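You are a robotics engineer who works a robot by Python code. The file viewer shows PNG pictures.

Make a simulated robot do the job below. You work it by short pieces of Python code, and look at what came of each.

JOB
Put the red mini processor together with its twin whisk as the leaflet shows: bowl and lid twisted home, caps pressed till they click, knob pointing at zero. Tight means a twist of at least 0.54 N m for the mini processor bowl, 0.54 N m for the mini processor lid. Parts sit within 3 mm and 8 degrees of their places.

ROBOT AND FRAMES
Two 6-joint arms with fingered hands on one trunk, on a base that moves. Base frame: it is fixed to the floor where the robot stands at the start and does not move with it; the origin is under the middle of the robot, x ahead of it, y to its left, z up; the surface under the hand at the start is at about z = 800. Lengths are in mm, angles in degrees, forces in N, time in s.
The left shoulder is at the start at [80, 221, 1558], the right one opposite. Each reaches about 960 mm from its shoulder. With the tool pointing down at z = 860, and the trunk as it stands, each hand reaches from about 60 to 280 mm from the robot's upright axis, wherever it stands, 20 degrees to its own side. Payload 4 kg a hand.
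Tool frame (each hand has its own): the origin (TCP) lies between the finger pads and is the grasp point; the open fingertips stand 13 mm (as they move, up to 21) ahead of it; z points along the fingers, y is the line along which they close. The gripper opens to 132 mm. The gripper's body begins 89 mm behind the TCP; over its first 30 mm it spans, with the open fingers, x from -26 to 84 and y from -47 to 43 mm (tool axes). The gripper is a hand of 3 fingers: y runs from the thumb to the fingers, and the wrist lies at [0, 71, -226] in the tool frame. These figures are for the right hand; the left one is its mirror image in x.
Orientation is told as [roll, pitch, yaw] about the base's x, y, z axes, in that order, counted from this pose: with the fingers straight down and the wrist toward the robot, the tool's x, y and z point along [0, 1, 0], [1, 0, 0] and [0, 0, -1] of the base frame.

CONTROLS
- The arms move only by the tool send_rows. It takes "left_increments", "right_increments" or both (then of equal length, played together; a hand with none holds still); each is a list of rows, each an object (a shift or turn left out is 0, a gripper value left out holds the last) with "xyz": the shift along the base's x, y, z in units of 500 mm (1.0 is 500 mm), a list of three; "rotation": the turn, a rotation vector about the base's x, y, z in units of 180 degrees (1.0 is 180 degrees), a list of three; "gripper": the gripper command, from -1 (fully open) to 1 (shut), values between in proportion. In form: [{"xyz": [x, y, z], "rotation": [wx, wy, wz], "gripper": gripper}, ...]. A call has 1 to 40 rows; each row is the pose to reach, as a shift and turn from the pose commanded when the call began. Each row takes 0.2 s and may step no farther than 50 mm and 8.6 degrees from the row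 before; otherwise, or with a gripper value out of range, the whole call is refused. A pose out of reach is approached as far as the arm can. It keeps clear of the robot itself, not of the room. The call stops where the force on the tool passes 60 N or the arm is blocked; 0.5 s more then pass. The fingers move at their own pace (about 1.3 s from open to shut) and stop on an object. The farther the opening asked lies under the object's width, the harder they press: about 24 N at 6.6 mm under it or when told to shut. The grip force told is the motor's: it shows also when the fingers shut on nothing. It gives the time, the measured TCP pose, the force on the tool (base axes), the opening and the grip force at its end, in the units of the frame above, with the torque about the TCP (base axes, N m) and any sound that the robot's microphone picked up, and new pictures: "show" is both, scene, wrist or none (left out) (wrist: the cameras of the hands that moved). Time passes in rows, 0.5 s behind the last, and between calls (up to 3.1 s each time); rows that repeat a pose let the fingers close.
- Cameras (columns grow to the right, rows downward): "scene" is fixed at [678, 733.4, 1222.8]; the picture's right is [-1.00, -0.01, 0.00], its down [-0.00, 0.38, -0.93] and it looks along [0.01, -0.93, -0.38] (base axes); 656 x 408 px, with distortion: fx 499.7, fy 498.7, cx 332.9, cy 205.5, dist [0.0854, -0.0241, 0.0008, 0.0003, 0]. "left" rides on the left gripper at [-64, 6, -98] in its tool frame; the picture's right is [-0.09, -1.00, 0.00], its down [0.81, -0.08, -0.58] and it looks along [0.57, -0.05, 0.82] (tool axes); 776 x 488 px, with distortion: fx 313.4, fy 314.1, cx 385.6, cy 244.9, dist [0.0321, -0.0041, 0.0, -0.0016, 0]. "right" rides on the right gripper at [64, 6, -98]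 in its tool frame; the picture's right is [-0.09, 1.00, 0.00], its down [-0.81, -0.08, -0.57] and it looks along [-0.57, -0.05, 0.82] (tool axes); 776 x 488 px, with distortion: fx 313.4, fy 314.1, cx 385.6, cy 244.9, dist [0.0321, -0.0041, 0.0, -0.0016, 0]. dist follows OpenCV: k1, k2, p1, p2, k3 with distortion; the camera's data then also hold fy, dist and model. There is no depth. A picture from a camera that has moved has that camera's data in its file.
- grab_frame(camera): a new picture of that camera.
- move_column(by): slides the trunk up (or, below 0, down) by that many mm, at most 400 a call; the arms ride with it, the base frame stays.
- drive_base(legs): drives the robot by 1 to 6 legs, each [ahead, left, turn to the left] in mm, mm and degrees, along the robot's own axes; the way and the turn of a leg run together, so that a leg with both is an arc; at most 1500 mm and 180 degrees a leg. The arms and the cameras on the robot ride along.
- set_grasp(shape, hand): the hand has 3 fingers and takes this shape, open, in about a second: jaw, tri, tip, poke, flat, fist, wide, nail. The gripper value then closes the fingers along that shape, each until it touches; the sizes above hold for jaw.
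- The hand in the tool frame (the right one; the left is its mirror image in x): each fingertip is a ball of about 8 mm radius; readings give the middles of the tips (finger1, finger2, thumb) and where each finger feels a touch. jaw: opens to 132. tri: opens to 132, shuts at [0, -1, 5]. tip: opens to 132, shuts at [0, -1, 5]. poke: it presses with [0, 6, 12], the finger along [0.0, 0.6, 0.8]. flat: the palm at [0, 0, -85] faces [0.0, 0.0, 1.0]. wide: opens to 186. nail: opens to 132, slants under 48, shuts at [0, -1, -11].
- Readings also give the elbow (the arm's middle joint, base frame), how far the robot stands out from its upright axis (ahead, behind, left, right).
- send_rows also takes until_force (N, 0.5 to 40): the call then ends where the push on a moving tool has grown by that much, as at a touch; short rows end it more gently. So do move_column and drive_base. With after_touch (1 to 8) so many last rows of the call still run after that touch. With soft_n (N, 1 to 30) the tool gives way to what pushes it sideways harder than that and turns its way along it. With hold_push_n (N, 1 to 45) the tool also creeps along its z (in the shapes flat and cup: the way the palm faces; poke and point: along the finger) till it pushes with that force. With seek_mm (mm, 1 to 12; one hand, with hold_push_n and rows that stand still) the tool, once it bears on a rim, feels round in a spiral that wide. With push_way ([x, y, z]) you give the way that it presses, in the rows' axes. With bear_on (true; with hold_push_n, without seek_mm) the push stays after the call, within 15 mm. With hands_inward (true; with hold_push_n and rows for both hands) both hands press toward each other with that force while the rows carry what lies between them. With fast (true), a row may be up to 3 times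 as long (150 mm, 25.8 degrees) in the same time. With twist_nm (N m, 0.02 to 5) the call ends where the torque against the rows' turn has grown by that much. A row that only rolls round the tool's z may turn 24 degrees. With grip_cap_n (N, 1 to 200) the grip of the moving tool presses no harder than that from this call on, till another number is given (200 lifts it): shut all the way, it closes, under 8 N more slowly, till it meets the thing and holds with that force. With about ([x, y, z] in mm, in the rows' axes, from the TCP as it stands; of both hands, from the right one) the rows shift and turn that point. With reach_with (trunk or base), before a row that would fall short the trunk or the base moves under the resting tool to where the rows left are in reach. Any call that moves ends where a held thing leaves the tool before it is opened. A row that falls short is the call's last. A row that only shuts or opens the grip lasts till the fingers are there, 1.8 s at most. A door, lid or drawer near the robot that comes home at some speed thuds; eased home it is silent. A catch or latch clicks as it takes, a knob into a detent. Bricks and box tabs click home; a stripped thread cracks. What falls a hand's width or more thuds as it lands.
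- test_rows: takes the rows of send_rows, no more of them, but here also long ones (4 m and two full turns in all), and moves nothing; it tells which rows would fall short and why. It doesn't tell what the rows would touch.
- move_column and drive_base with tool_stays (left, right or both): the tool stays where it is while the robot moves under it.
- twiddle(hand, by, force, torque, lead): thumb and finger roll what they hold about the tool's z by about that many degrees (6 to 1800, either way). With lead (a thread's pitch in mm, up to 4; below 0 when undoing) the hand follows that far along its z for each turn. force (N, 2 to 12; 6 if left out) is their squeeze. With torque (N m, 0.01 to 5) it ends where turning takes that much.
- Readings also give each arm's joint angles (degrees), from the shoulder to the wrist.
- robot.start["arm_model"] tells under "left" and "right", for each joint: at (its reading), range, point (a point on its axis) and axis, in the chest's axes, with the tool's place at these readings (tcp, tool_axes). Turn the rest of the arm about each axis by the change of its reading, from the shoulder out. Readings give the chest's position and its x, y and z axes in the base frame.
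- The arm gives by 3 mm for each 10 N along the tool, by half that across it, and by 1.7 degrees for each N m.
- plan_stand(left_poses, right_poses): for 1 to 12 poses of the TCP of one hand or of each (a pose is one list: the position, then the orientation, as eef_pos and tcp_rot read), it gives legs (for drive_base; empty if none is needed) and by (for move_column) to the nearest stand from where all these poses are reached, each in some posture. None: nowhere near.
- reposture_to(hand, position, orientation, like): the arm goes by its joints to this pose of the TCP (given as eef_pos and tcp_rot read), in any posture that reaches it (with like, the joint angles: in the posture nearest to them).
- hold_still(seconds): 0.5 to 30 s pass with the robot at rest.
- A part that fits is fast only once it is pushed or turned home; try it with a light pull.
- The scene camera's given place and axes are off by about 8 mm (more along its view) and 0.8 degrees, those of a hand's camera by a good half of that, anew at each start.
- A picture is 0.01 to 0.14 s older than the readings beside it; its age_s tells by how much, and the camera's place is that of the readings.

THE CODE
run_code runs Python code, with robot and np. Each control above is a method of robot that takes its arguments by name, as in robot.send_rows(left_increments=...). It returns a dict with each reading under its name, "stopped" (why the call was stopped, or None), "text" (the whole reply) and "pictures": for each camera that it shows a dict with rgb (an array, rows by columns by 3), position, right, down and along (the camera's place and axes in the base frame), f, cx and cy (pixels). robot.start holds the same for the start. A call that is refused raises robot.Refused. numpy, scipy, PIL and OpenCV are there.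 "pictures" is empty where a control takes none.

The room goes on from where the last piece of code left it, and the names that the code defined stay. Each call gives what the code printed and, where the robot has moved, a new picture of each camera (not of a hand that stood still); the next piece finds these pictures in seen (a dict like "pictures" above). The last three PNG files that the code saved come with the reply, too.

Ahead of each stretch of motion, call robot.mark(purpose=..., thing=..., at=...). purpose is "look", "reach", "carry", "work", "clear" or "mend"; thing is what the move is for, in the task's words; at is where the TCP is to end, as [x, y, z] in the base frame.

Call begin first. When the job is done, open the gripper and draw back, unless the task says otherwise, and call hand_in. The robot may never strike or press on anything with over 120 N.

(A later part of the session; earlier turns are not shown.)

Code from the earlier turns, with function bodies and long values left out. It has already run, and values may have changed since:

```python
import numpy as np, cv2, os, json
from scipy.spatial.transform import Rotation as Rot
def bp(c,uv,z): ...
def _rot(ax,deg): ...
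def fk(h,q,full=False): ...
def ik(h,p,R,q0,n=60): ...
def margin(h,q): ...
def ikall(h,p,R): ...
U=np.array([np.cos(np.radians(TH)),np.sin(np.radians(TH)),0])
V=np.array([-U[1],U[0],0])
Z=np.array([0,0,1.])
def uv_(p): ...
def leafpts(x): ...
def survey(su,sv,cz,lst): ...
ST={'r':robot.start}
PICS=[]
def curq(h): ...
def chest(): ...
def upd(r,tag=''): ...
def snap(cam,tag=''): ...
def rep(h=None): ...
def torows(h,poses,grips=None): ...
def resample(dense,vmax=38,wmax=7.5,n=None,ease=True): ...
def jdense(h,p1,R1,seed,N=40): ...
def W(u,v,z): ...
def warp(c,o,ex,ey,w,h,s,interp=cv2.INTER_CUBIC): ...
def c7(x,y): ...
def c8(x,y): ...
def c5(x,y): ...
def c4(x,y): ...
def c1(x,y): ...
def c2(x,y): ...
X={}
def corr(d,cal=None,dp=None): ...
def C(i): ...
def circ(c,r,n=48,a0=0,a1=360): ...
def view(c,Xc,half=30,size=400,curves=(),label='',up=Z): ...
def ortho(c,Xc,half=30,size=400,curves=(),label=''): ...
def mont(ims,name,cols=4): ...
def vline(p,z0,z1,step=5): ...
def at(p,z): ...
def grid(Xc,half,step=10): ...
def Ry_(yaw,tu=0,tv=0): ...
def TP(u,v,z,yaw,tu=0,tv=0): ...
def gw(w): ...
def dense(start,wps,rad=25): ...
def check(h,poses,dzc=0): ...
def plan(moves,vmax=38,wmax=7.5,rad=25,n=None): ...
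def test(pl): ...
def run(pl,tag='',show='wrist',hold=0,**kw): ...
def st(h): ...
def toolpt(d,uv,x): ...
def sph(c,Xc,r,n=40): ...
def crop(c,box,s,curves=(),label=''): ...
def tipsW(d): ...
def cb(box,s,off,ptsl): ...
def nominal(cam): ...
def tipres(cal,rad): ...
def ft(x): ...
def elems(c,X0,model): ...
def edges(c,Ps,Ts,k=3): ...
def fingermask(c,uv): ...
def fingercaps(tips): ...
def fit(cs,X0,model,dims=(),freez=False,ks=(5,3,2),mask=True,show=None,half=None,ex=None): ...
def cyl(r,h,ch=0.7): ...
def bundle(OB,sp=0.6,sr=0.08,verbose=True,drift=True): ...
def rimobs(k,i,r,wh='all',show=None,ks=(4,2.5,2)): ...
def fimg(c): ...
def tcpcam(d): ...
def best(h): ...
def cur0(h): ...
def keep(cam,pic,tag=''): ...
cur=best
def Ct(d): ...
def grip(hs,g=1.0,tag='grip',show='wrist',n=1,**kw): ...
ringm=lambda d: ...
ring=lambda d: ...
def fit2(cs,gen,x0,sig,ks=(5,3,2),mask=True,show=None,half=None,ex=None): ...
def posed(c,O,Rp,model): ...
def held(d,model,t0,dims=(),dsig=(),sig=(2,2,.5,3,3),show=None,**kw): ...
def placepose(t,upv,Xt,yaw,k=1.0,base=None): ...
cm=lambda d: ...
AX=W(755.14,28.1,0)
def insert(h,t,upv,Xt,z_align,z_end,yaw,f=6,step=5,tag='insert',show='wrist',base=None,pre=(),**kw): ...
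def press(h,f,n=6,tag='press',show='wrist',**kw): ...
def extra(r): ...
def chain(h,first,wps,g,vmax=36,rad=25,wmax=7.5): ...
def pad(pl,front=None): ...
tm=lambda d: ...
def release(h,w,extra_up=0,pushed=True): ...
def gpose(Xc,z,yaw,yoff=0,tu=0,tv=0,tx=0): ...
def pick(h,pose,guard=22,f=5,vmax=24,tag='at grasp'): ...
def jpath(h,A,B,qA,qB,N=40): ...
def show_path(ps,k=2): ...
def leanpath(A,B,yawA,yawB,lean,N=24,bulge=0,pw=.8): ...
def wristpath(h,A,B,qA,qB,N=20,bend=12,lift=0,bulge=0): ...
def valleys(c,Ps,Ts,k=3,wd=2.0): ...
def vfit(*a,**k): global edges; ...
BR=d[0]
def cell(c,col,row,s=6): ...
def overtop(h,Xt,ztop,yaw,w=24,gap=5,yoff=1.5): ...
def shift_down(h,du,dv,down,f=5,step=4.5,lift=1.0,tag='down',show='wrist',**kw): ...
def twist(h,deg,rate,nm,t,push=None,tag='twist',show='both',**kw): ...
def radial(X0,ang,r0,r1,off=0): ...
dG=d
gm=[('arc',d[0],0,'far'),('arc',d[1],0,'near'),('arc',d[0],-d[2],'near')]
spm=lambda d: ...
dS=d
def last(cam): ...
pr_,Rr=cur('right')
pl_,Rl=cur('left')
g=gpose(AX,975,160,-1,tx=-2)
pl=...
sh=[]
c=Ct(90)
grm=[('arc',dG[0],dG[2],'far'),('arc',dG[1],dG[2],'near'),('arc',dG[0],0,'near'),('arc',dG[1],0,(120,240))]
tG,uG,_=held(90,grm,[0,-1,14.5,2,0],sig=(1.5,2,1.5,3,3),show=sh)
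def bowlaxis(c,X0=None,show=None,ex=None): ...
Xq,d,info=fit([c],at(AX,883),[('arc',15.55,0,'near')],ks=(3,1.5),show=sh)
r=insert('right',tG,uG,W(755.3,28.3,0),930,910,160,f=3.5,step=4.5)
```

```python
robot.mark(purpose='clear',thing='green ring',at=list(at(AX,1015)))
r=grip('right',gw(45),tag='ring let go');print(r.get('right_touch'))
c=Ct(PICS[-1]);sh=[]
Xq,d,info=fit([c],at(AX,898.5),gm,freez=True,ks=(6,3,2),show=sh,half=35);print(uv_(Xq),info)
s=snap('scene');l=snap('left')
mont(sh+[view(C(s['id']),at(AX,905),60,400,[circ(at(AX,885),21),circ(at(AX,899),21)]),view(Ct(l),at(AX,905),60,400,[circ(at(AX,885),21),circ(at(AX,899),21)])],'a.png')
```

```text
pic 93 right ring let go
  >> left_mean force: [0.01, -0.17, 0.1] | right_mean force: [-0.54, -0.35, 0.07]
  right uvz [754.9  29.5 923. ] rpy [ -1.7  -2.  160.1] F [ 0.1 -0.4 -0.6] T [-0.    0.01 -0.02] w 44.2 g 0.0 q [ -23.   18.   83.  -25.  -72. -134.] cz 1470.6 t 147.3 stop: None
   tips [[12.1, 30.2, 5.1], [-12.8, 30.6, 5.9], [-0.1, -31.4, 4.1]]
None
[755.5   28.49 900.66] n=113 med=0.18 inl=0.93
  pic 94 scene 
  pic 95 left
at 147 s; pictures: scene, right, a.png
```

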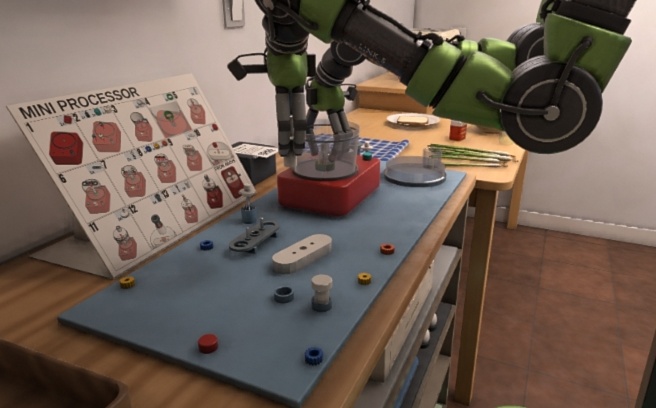

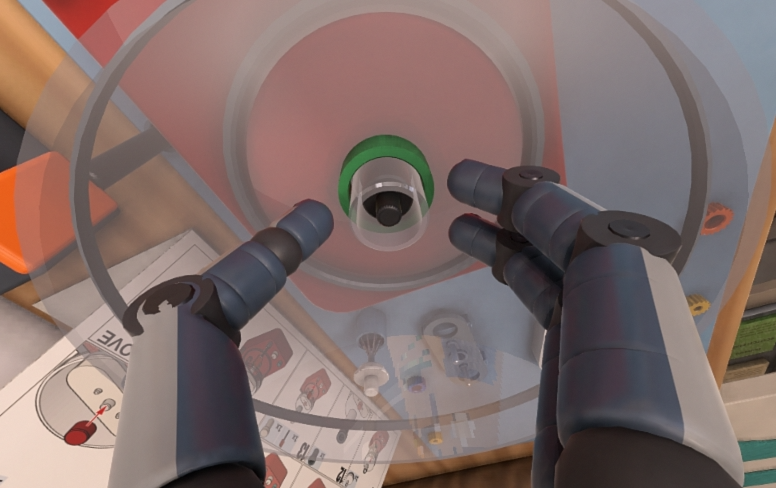

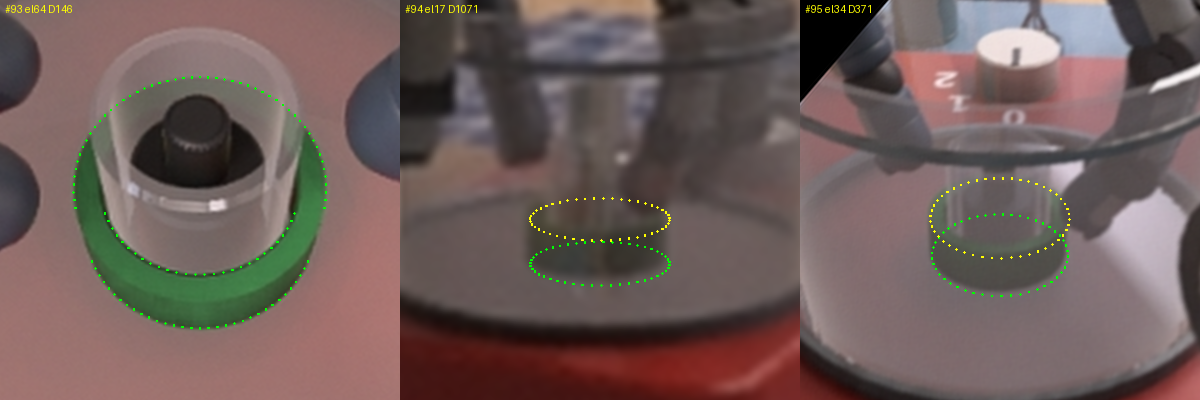

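```python
sh=[]
Xq,d,info=fit([Ct(56),Ct(57),Ct(58),C(9),C(7),C(21)],W(780.5,439.2,815),lambda d:[('arc',d[0],0,(120,240))],[62.8],freez=True,ks=(3,2,1.5));print('floor far edge on mat',uv_(Xq),d,info)
Xq,d,info=fit([Ct(56),Ct(57),Ct(58),C(9),C(7)],W(780.5,439.2,815),[('arc',15.55,0,'near')],freez=True,ks=(2,1.5),show=sh);print('tube foot on mat',uv_(Xq),d,info)
for i in (90,92,93):
    Xq,d,info=fit([Ct(i)],at(AX,885),lambda d:[('arc',d[0],0,(-100,100))],[63],ks=(4,2,1.5));print(i,'floor',uv_(Xq),d,info)
Xq,d,info=fit([Ct(93),Ct(95)],at(AX,900),gm,freez=True,ks=(3,2),show=sh);print('ring 2 views',uv_(Xq),info)
mont(sh,'a.png')
```

```text
floor far edge on mat [781.08 439.76 810.67] [65.5] n=196 med=0.40 inl=0.72
tube foot on mat [781.2  439.81 817.34] [] n=129 med=0.34 inl=0.73
90 floor [755.76  28.51 885.  ] [63.41] n=66 med=0.10 inl=0.95
92 floor [755.45  29.21 885.  ] [63.76] n=62 med=0.11 inl=0.98
93 floor [755.37  29.26 885.  ] [63.76] n=61 med=0.10 inl=0.98
ring 2 views [755.51  28.4  900.85] n=215 med=0.19 inl=0.88
at 147 s; pictures: a.png
```

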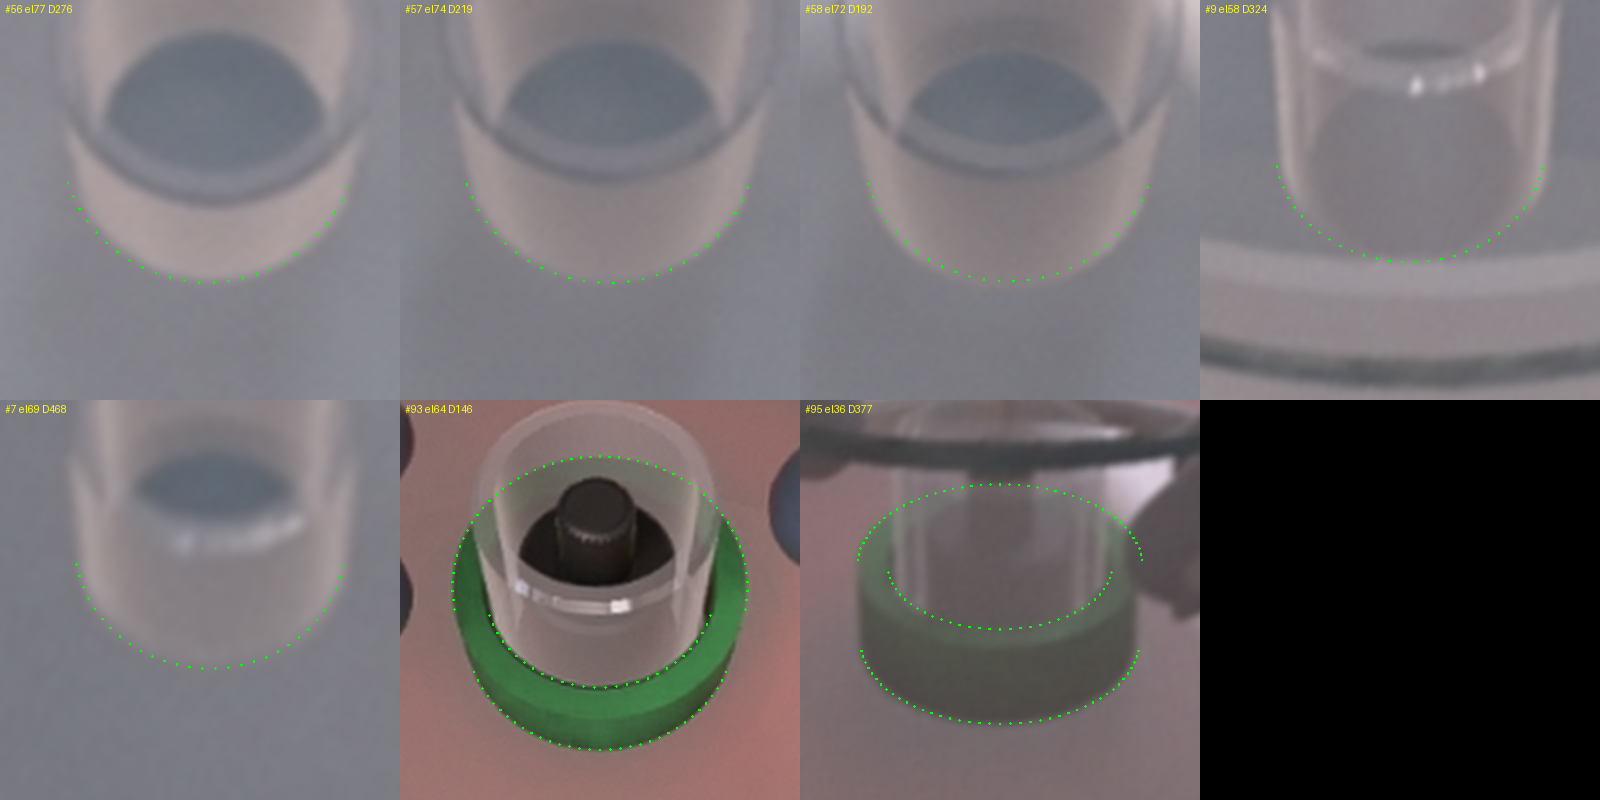

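```python
W2=X['whisk2'];W1=X['whisk1'];print(uv_(W2),uv_(W1))
mont([view(cc,at(W2,855),45,450,[vline(W2,812,892,10)]) for cc in (Ct(27),Ct(26),Ct(44),Ct(55),Ct(51),C(1))]+[view(cc,at(W1,855),45,450,[vline(W1,812,892,10)]) for cc in (C(3),Ct(21))],'a.png',4)
CC=X['carrier_c'];print(uv_(CC))
mont([view(cc,at(CC,828),70,600,[vline(CC,812,852,10)]) for cc in (C(60),Ct(14),Ct(84),Ct(82),C(9),Ct(15))],'b.png',3)
```

```text
[ 748.43 -202.64  888.89] [845.57 190.74 888.89]
[782.4  267.4  832.24]
at 147 s; pictures: a.png, b.png
```

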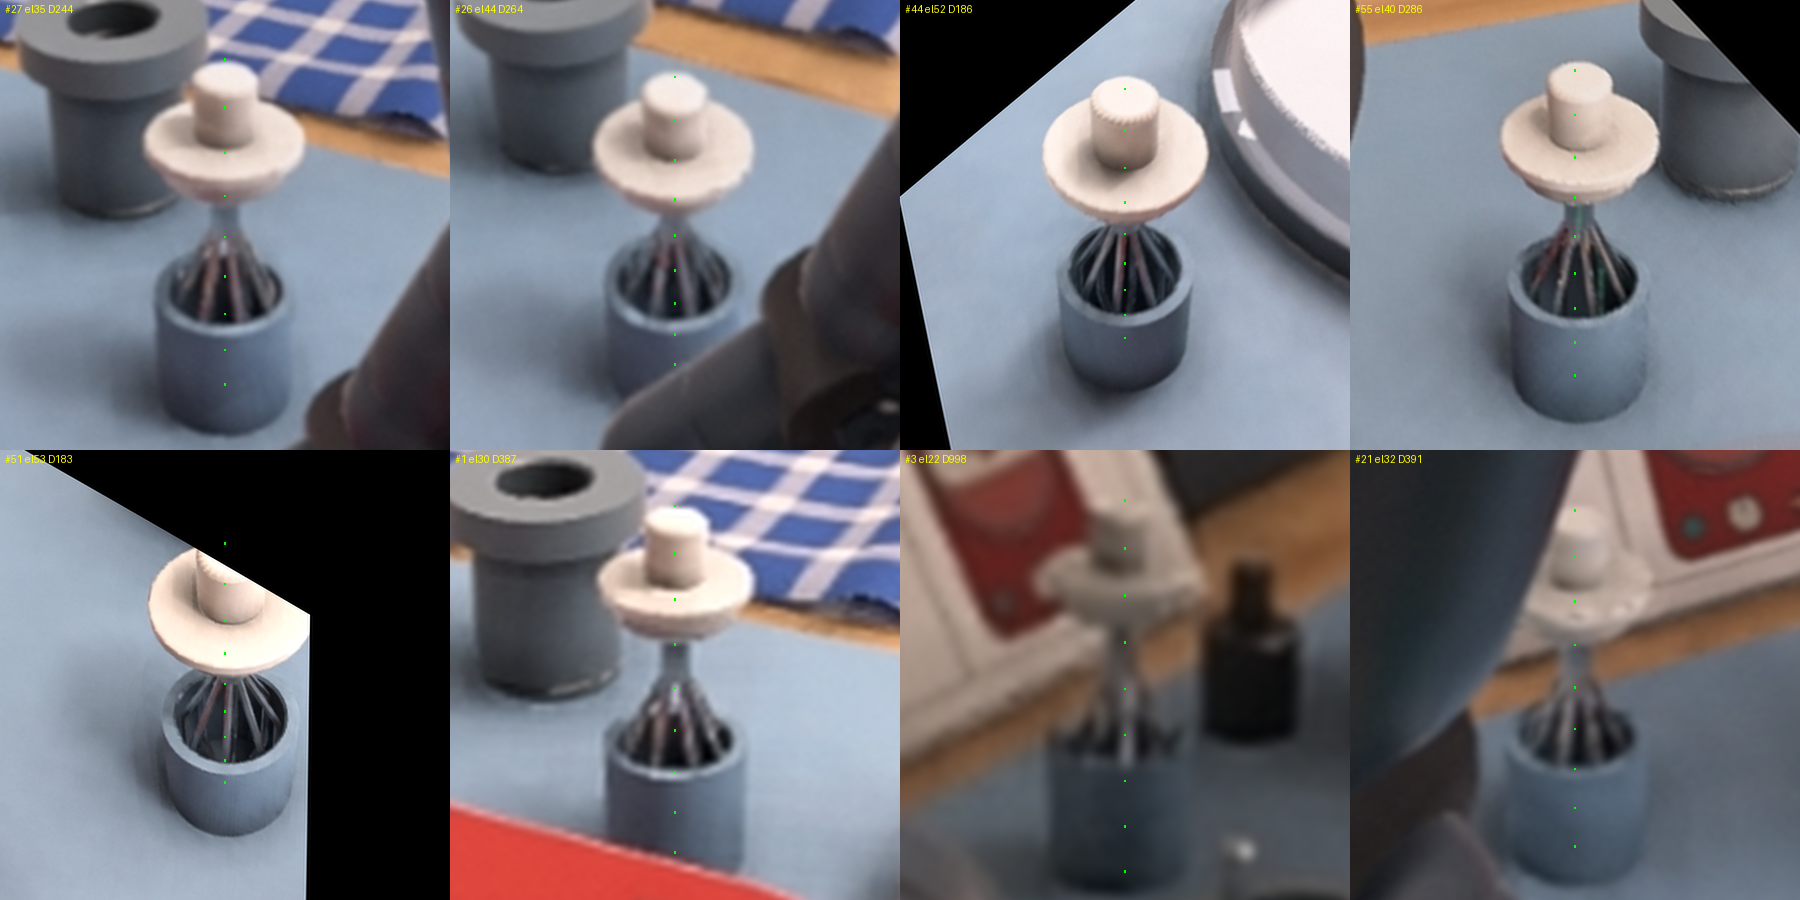

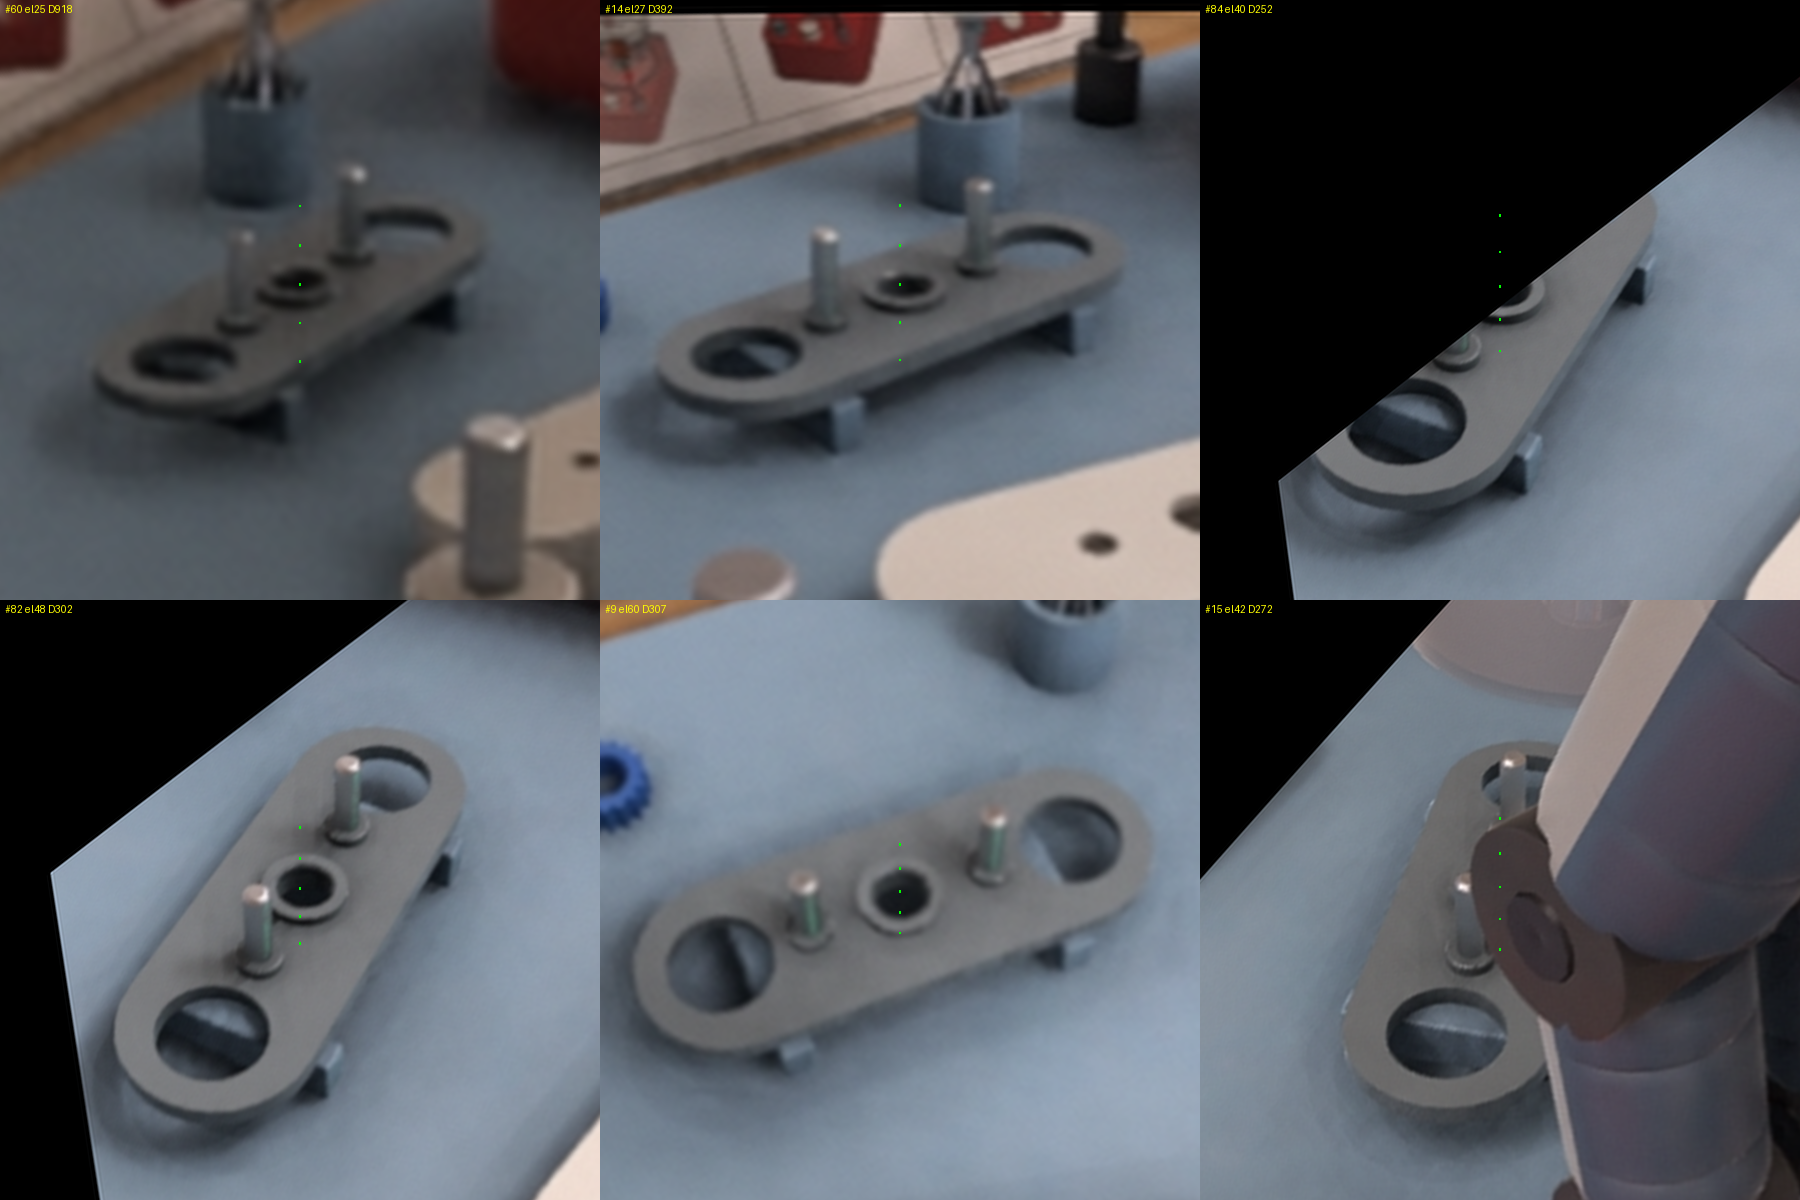

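```python
sh=[]
spm2=[('arc',5.4,dS[0]-.4,(60,300)),('side',5.5,dS[0]-16,5.5,dS[0]-1),('arc',dS[1],dS[2]-.5,(70,150)),('arc',dS[1],dS[2]-.5,(210,290)),('arc',dS[1],dS[2]-dS[3]+.4,'near'),('side',10.7,1,10.7,16),('arc',10.5,0,'near')]
t86,u86,_=held(86,spm2[:-1],[0,1.7,33.6,1.4,0],sig=(2,2,.5,.3,.3),show=sh,mask=False)
tS,uS,_=held(91,spm2,[*t86,3,0],sig=(2,3,1.5,4,3),show=sh,mask=True,ks=(7,4,2))
mont(sh,'a.png')
pr_,Rr=cur('right')
rr=plan({'right':([(pr_+Z*85,Rr),(W(752,-60,1015),Ry_(152)),gpose(W2,1000,140),gpose(W2,945,140)],lambda n:[None]*3+[gw(24)]*(n-3))},vmax=34,rad=22)['right']
a=placepose(tS,uS,at(AX,992),125);b=placepose(tS,uS,at(AX,955),125)
ll=plan({'left':([(at(a[0]+V*130,a[0][2]+2),a[1]),a,b],None)},vmax=36,rad=20)['left']
ll=([cur('left')]*5+ll[0],[None]*5+ll[1])
pl=pad({'right':rr,'left':ll})
for a,b in list(zip(pl['left'][0],pl['right'][0]))[::2]: print(uv_(a[0]).round(0),uv_(b[0]).round(0),np.linalg.norm(a[0]+a[1]@[0,71,-226]-b[0]-b[1]@[0,71,-226]).round(0))
okk=test(pl)
```

```text
held [-0.73  1.19 33.41  1.44  0.08] n=98 med=0.33 inl=0.66
held [-0.32  1.31 32.43  3.48  0.3 ] n=64 med=0.35 inl=0.72
[ 692.  291. 1012.] [755.  29. 939.] 315.0
[ 692.  291. 1012.] [ 755.   25. 1001.] 310.0
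[ 692.  291. 1012.] [ 753.  -35. 1013.] 357.0
[ 713.  246. 1017.] [ 751.  -97. 1011.] 361.0
[ 741.  187. 1023.] [ 750. -160. 1005.] 355.0
[ 757.  124. 1026.] [ 748. -203.  974.] 333.0
[ 757.   58. 1025.] [ 748. -203.  945.] 276.0
[757.  25. 998.] [ 748. -203.  945.] 237.0
right 16 margin 28 err 0.2 qend [   1.   13.   93.  -25.  -74. -141.]
left 16 margin 19 err 0.1 qend [-24.  26.  82.  18. -76. 150.]
every row is in reach
at 147 s; pictures: scene, a.png
```

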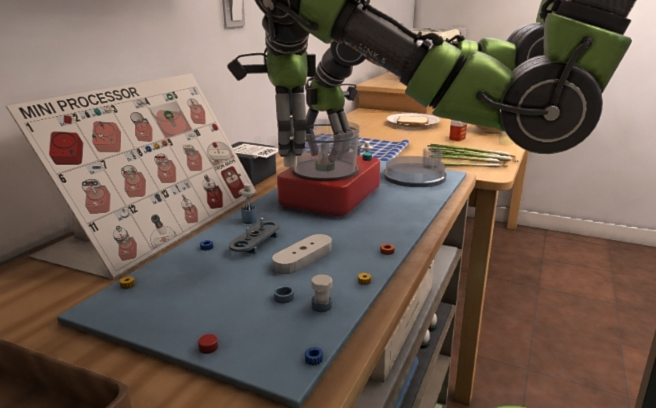

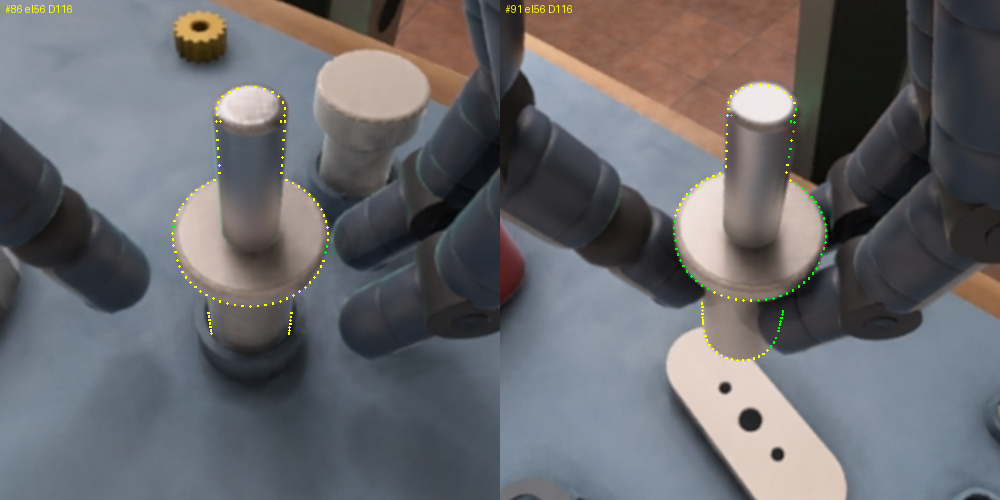

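```python
robot.mark(purpose='carry',thing='spindle',at=list(at(AX,940)))
r=run(pl,'spindle hover',show='both');sh=[];c=Ct(last('left'))
tS,uS,_=held(c['id'],spm2,[*tS,3.5,.3],sig=(2,2,1,3,3),show=sh,mask=True,ks=(3,2))
Xq,d,info=fit([c],at(AX,900.8),gm,ks=(3,2),show=sh,half=35);print('green',uv_(Xq),info)
Xq,d,info=fit([c],at(AX,885),[('arc',63.6,0,(-100,100))],ks=(4,2,1.5));print('floor',uv_(Xq),d,info)
bb=c['hp']+c['hR']@tS;print('spindle bottom',uv_(bb),uv_(c['hR']@uS))
mont(sh,'a.png')
mont([crop(c,(345,115,425,215),9,[circ(at(AX,922),15.5),circ(at(AX,922),12.75),circ(at(AX,920.3),4.5),circ(bb,10.5)])],'b.png')
```

```text
pic 96 scene spindle hover
  pic 97 right spindle hover
  pic 98 left spindle hover
  right uvz [ 749.6 -204.5  945.9] rpy [ -0.2  -0.3 139.9] F [0.3 0.6 0.7] T [-0.   -0.02  0.  ] w 24.7 g 0.0 q [   1.   12.   95.  -25.  -75. -141.] cz 1470.6 t 151.8 stop: None
  left uvz [756.6  24.2 985.8] rpy [ -0.1  -3.5 124.7] F [ 0.4 -0.8  0. ] T [-0.01  0.02  0.03] w 11.6 g 15.7 q [-24.  25.  84.  18. -76. 150.] cz 1470.6 t 151.8 stop: None
held [-0.86  1.82 31.53  3.09  0.47] n=46 med=0.43 inl=0.67
green [757.19  27.72 900.8 ] n=98 med=0.27 inl=0.80
floor [755.97  27.14 885.  ] [] n=63 med=0.35 inl=0.79
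spindle bottom [755.23  27.76 954.44] [ 0.01 -0.    1.  ]
at 152 s; pictures: scene, right, left, a.png, b.png
```

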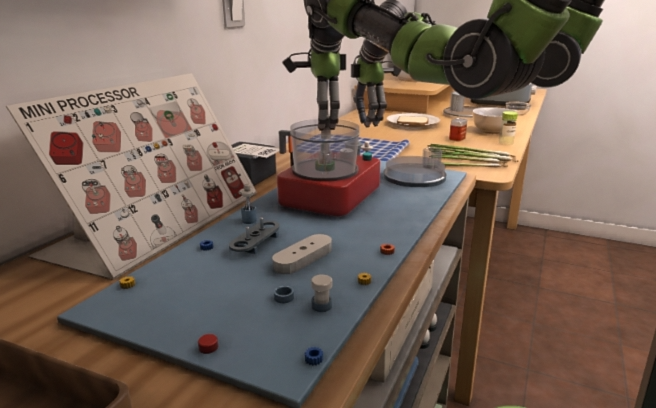

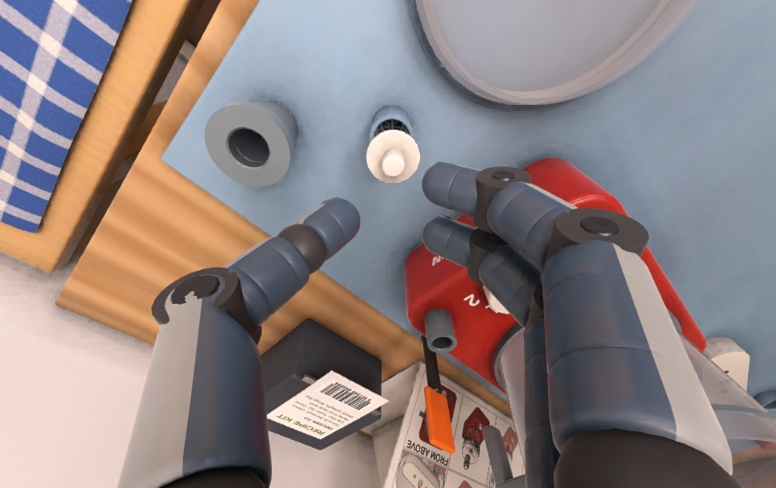

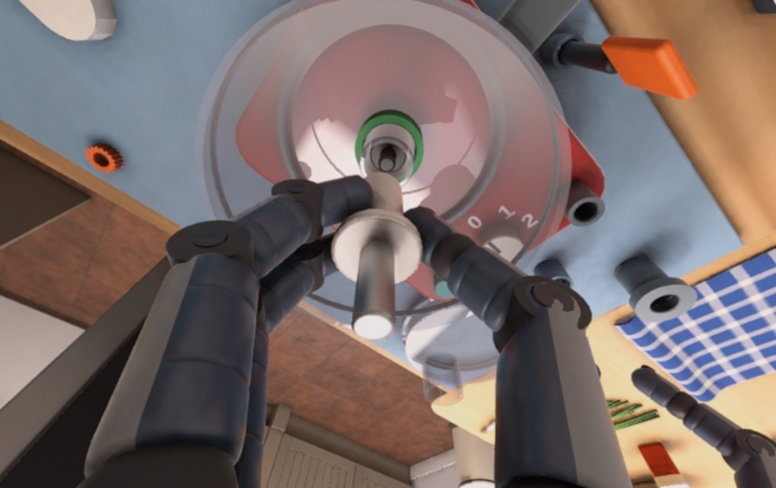

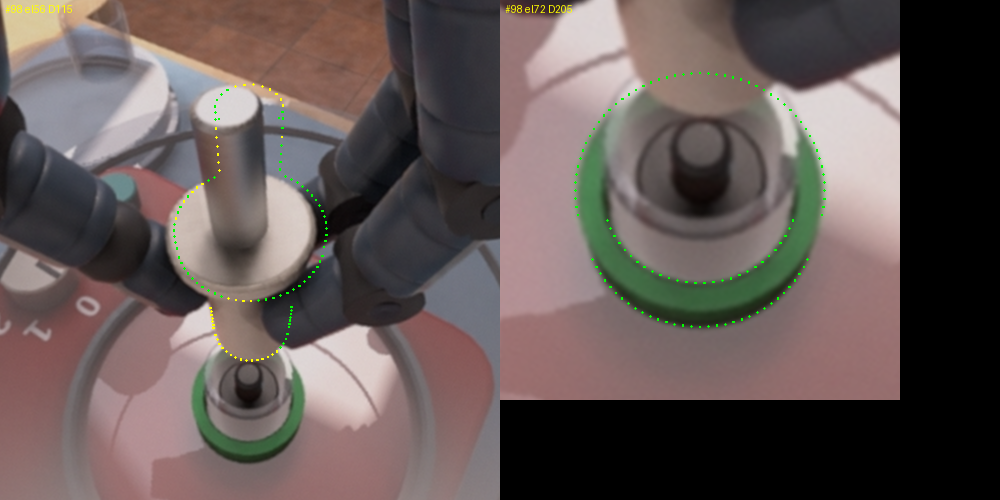

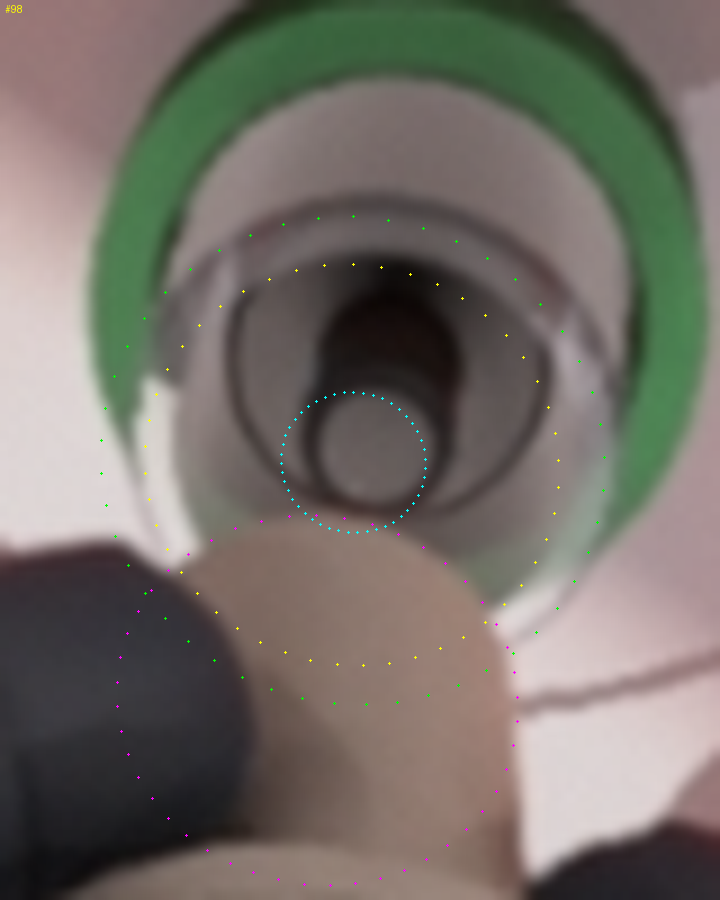

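```python
sh=[]
tS,uS,_=held(c['id'],spm2,[-.8,1.8,32,0.5,.3],sig=(2,2,1.2,3,3),show=sh,mask=True,ks=(4,3,2))
print(ST['r']['left_fingertips'],ST['r']['left_touch'])
def stubaxis(c,X0,show=None):
    Xq,d,info=fit([c],at(X0,920.3),lambda d:[('arc',d[0],0,'all')],[3.8],ks=(2,1.5),show=show,half=18,mask=False);print('stub',uv_(Xq),d,info);return Xq
Xa=stubaxis(c,bp(c,(345+378/9-.5,115+447/9-.5),920.3),sh)
bb=c['hp']+c['hR']@tS;print('spindle bottom',uv_(bb),uv_(c['hR']@uS))
mont(sh,'a.png')
```

```text
held [-0.7   2.2  32.23  0.47  0.09] n=60 med=0.23 inl=0.85
[[-11.8, 12.8, 5.0], [11.8, 12.5, 4.7], [-0.4, -13.9, 3.9]] [[-7.4, 9.8, 4.5], [8.4, 8.8, 5.6], [-0.4, -7.8, 4.6]]
stub [756.89  27.73 920.3 ] [3.42] n=25 med=0.10 inl=1.00
spindle bottom [754.86  28.02 953.76] [ 0.03 -0.04  1.  ]
at 152 s; pictures: a.png
```

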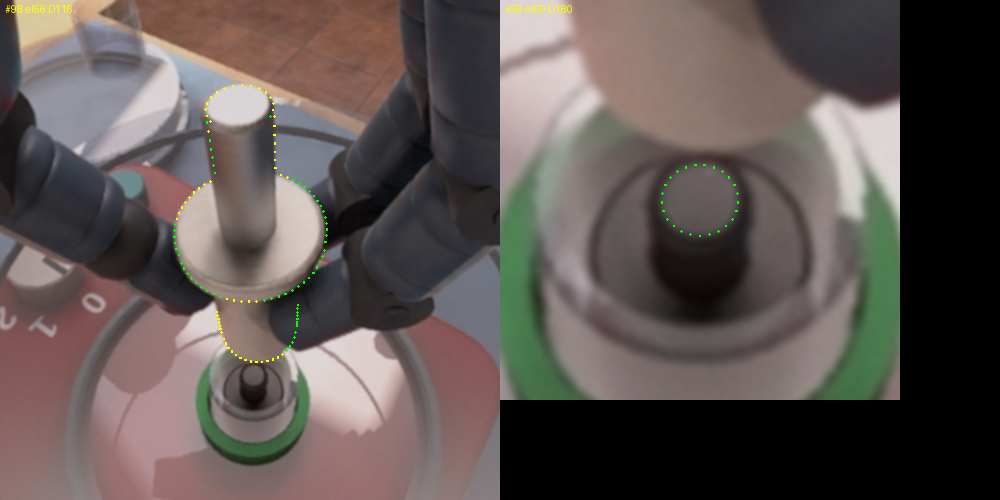

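```python
r=insert('left',tS,uS,Xa,928,901,125,f=6,step=4.5);print(r['left_fingertips'],r.get('left_touch'))
sh=[];tS2,uS2,_=held(last('left'),spm2[:-2],[*tS,.5,.1],sig=(2,2,1.2,3,3),show=sh,mask=True,ks=(4,3,2));mont(sh,'a.png')
```

```text
pic 99 left insert
  left uvz [757.5  26.2 938.4] rpy [ -0.5  -0.4 125. ] F [ 0.7 -0.3  1.1] T [-0.01  0.02  0.01] w 12.1 g 15.9 q [-24.  22.  79.  21. -67. 146.] cz 1470.5 t 155.1 stop: stopped in row 12 (left hand): the force on the tool changed by as much as was asked; the commanded pose now lies on the row's line, as far along as the tool got
  part at [756.94  28.73 906.17]
[[-11.8, 12.8, 5.0], [11.8, 12.5, 4.7], [-0.4, -13.9, 3.9]] [[-8.2, 9.6, 5.2], [8.8, 8.4, 4.9], [-0.4, -7.6, 4.6]]
held [-1.08  1.67 32.11  1.21 -0.31] n=41 med=0.20 inl=0.88
at 155 s; pictures: scene, left, a.png
```

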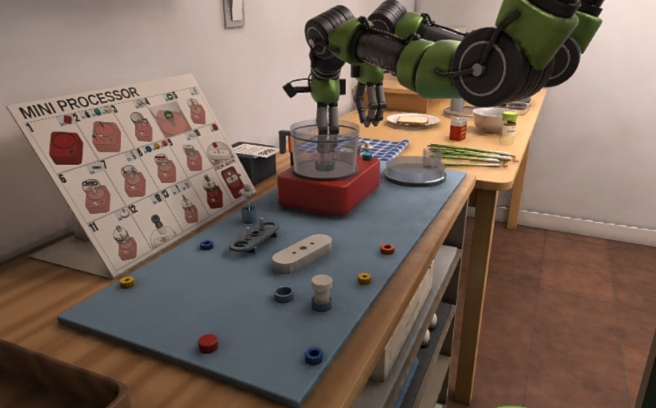

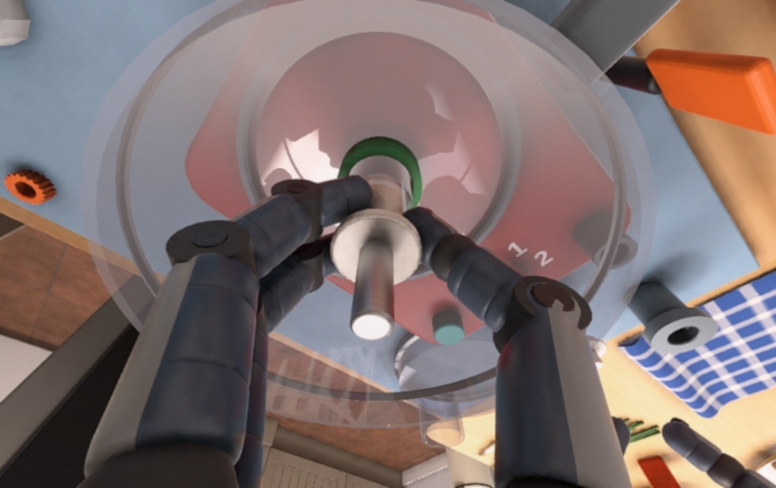

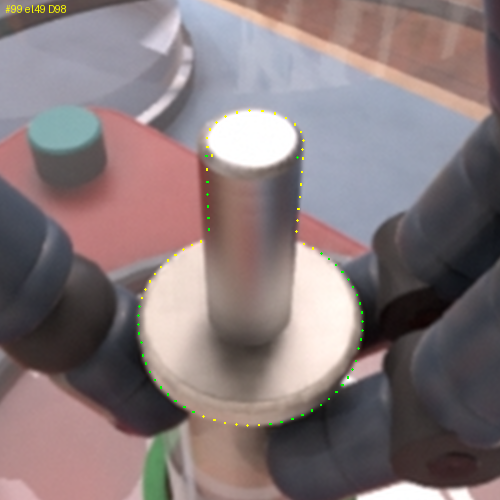

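```python
robot.mark(purpose='work',thing='spindle',at=list(at(AX,937)))
r=press('left',18,7);p,R=cur('left');print(uv_(p+R@tS));print(r['left_fingertips'],r.get('left_touch'))
tS2,uS2,_=held(last('left'),spm2[:-2],[*tS2,1,0],sig=(2,2,3,3,3),mask=True,ks=(6,3,2));print(uv_(p+R@tS2))
```

```text
pic 100 left press
  >> left_mean force: [-0.39, 0.81, 13.03] | right_mean force: [-0.03, 0.03, 0.11]
  left uvz [757.2  25.8 936.6] rpy [ -0.8  -0.1 124.9] F [-1.2  1.5 17.3] T [0.05 0.02 0.  ] w 12.8 g 15.8 q [-24.  22.  79.  21. -66. 146.] cz 1470.2 t 156.6 stop: None
[756.87  28.29 904.38]
[[-11.8, 12.8, 5.0], [11.9, 12.9, 4.7], [-0.4, -14.6, 2.8]] [[-8.6, 9.8, 4.9], [8.0, 9.4, 4.1], [0.2, -8.3, 3.1]]
held [-0.72  2.36 30.72  0.49  0.16] n=40 med=0.20 inl=0.90
[756.78  28.42 905.89]
at 157 s; pictures: scene
```

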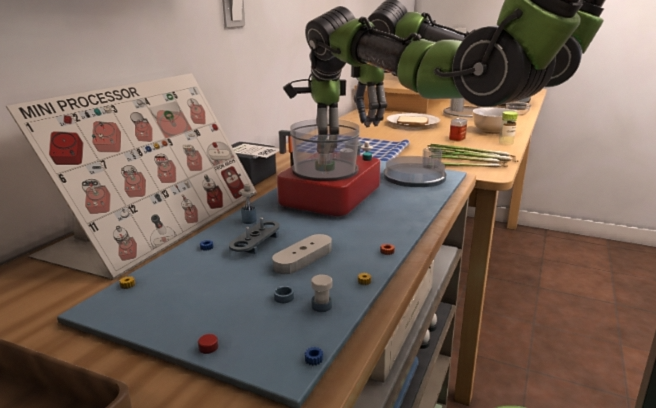

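```python
def rect_model(spec):
    pass
def frame(ang,tx=0,ty=0):
    e=np.cos(np.radians(ang))*U+np.sin(np.radians(ang))*V;R=np.c_[e,np.cross(Z,e),Z];return R@Rot.from_rotvec(np.radians([tx,ty,0])).as_matrix()
def multi(c,O,Rp,parts):
    """parts: list of (offset, model) solids of revolution, or ('line',a,b)"""
    Ps=[];Ts=[]
    for pt in parts:
        if isinstance(pt[0],str):
            a,b=O+Rp@np.array(pt[1],float),O+Rp@np.array(pt[2],float);n=max(3,int(np.linalg.norm(b-a)/3));Ps.append(a+np.outer(np.linspace(0,1,n),b-a));Ts.append(np.tile((b-a)/np.linalg.norm(b-a),(n,1)))
        else:
            p_,t_=posed(c,O+Rp@np.array(pt[0],float),Rp,pt[1]);Ps.append(p_);Ts.append(t_)
    return np.vstack(Ps),np.vstack(Ts)
def stadium(c,O,Rp,L,r,h):
    """silhouette of a stadium slab whose top is at O: top edge where it faces away, bottom edge where it faces the camera"""
    o=Rp.T@(np.array(c['position'])-O);P_=[];N_=[]
    for s in (1,-1):
        for a in np.radians(np.linspace(-90,90,22)): n=np.array([s*np.cos(a),np.sin(a),0]);P_.append(np.array([s*L,0,0])+r*n);N_.append(n)
        for x in np.linspace(-L,L,24)[1:-1]: P_.append(np.array([x,s*r,0]));N_.append(np.array([0,s,0.]))
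    P_=np.array(P_);N_=np.array(N_);face=((o-P_)*N_).sum(1)>0;P_[face,2]-=h
    return P_@Rp.T+O,np.cross([0,0,1.],N_)@Rp.T,face
def carr(c,O,Rp,d):
    L,r,rh,pp,ph=d
    p1,t1,face=stadium(c,O,Rp,L,r,0);p1,t1=p1[~face],t1[~face]
    p2,t2=multi(c,O,Rp,[((s*L,0,0),[('arc',rh,0,'near')]) for s in (1,-1)]+[((s*pp,0,ph),[('arc',2.9,-.4,'far'),('side',3,-1,3,-9)]) for s in (1,-1)]+[((0,0,2),[('arc',6.6,0,'near')])])
    return np.vstack([p1,p2]),np.vstack([t1,t2])
sh=[];cs=[Ct(i) for i in (82,14,15,58)]+[C(9),C(7),C(12)]
x,info=fit2(cs,lambda c,x:carr(c,x[:3],frame(x[3]),x[4:]),np.r_[at(CC,830),90,45,20,12.5,22.5,23],[5,5,3,5,2,2,2,2,3],show=sh,ks=(4,2.5,2));print(uv_(x[:3]),x[3:],info)
CX=x.copy();mont(sh[:6],'a.png',3)
```

```text
[781.88 267.35 828.97] [88.73 43.27 21.97 12.13 22.63 22.27] n=839 med=0.50 inl=0.61
at 157 s; pictures: a.png
```

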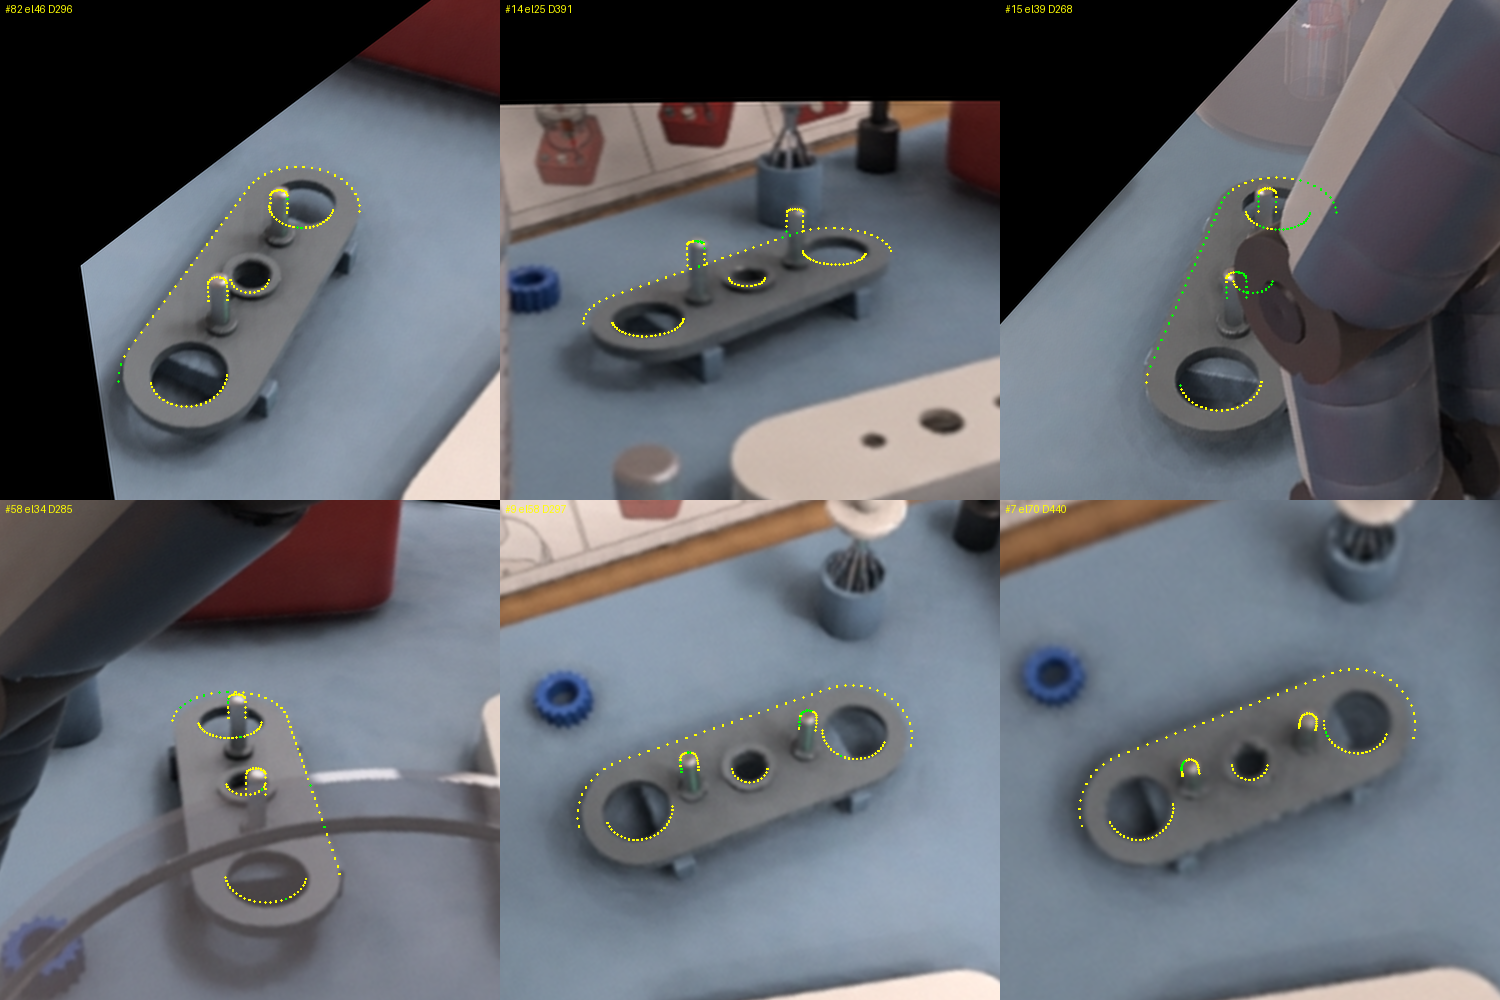

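```python
def carr(c,O,Rp,d):
    L,r,rh,pp,ph,hx=d
    p1,t1,face=stadium(c,O,Rp,L,r,0);p1,t1=p1[~face],t1[~face]
    p2,t2=multi(c,O,Rp,[((s*hx,0,0),[('arc',rh,0,'near')]) for s in (1,-1)]+[((s*pp,0,ph),[('arc',2.9,-.4,'far'),('side',3,-1,3,-9)]) for s in (1,-1)]+[((0,0,2),[('arc',6.6,0,'near')])])
    return np.vstack([p1,p2]),np.vstack([t1,t2])
x,info=fit2(cs,lambda c,x:carr(c,x[:3],frame(x[3]),x[4:]),np.r_[CX[:4],41,22,12.2,22.3,22.3,44],[5,5,3,5,2,2,2,2,3,2],ks=(3,2,1.5));print(uv_(x[:3]),x[3:],info)
CX=x.copy();DC=x[4:]
cp,cR=chest()
for yaw in (160,164,168):
    print(yaw,[(q.round(0),round(margin('left',q))) for z in (832,900) for q in ikall('left',cR.T@(at(CX[:3],z)-cp),cR.T@Ry_(yaw))])
p,R=cur('left')
ll=chain('left',release('left',44),[(p+Z*85,R),TP(770,150,1015,140),gpose(CX[:3],950,164),gpose(CX[:3],885,164)],lambda n:[gw(44)]*4+[gw(68)]*(n-4),vmax=38,rad=28)
pl={'left':ll};show_path(ll[0]);okk=test(pl)
```

```text
[781.91 267.05 829.1 ] [88.82 41.53 21.98 12.27 22.67 21.72 44.05] n=803 med=0.42 inl=0.71
160 [(array([  0.,  17.,  69.,  17., -49., 152.]), 20), (array([  0.,  16.,  81.,  15., -60., 157.]), 15)]
164 [(array([ -0.,  16.,  69.,  14., -47., 158.]), 14), (array([ -0.,  15.,  82.,  12., -59., 162.]), 10)]
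168 [(array([ -1.,  16.,  69.,  10., -47., 165.]), 7), (array([ -1.,  15.,  82.,   8., -58., 167.]), 5)]
    [757.  26. 942.] tilt 1 ydir 125
    [757.  26. 946.] tilt 1 ydir 125
    [757.  26. 997.] tilt 1 ydir 125
    [ 762.   73. 1027.] tilt 0 ydir 131
    [ 769.  141. 1022.] tilt 0 ydir 139
    [775. 203. 994.] tilt 0 ydir 151
    [781. 260. 956.] tilt 0 ydir 162
    [782. 267. 904.] tilt 0 ydir 164
left 16 margin 9 err 0.2 qend [ -0.  15.  81.  12. -58. 161.]
every row is in reach
at 157 s; pictures: scene
```

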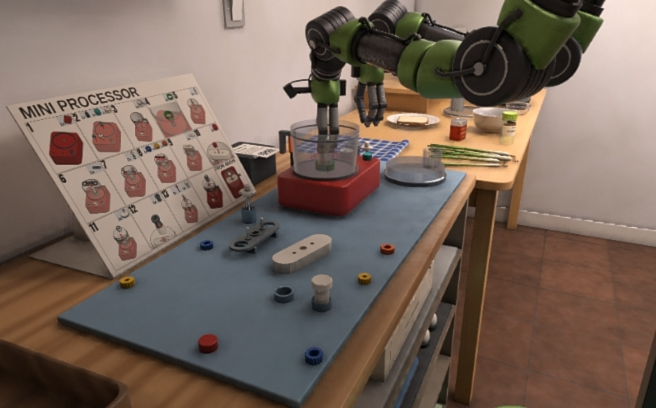

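```python
sh=[]
wm=lambda d:[('arc',d[0]-.2,-.5,'far'),('side',d[0],-1,d[0],-4),('arc',d[1],-d[2]-.3,(60,150)),('arc',d[1],-d[2]-.3,(210,300)),('arc',d[1],-d[2]-1.7,'near')]
Xw,dW,info=fit([Ct(i) for i in (97,44,27,26,55,64,42,50)],W2,wm,[5.8,14.2,13],freez=True,ks=(3,2),show=sh);print(uv_(Xw),dW,info)
W2=Xw;Xw,_,info=fit([Ct(97)],W2,wm(dW),ks=(3,2));print(uv_(Xw),info)
mont(sh,'a.png')
ll=chain('left',release('left',44),[(p+Z*85,R),TP(770,150,1015,140),gpose(CX[:3],950,168),gpose(CX[:3],880,168)],lambda n:[gw(44)]*4+[gw(68)]*(n-4),vmax=38,rad=28)
rr=plan({'right':([gpose(Xw,912,140,2.5,tx=-1.5)],gw(20))},vmax=12)['right']
pl=pad({'left':ll,'right':rr},front='right')
if test(pl):
    robot.mark(purpose='reach',thing='gear carrier and whisk',at=list(at(CX[:3],832)))
    r=run(pl,'hover carrier',show='both')
```

```text
[ 747.93 -203.21  889.41] [ 5.86 14.95 12.29] n=568 med=0.64 inl=0.52
[ 747.98 -203.11  889.41] n=75 med=0.20 inl=1.00
left 16 margin 5 err 0.2 qend [ -1.  15.  80.   9. -56. 167.]
right 16 margin 31 err 0.1 qend [   1.   13.   87.  -24.  -70. -139.]
every row is in reach
  pic 101 scene hover carrier
  pic 102 right hover carrier
  pic 103 left hover carrier
  left uvz [782.5 268.  881. ] rpy [  0.8  -0.4 168.3] F [-0.5 -0.2 -0.2] T [-0.01 -0.02  0.03] w 67.4 g 0.1 q [ -1.  14.  80.   9. -56. 166.] cz 1471.1 t 160.4 stop: None
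  right uvz [ 749.4 -204.4  912.5] rpy [ -0.2  -1.7 139.8] F [1.  0.2 0.7] T [-0.03  0.02 -0.01] w 20.2 g 0.0 q [   1.   12.   89.  -24.  -71. -139.] cz 1471.1 t 160.4 stop: None
at 160 s; pictures: scene, right, left, a.png
```

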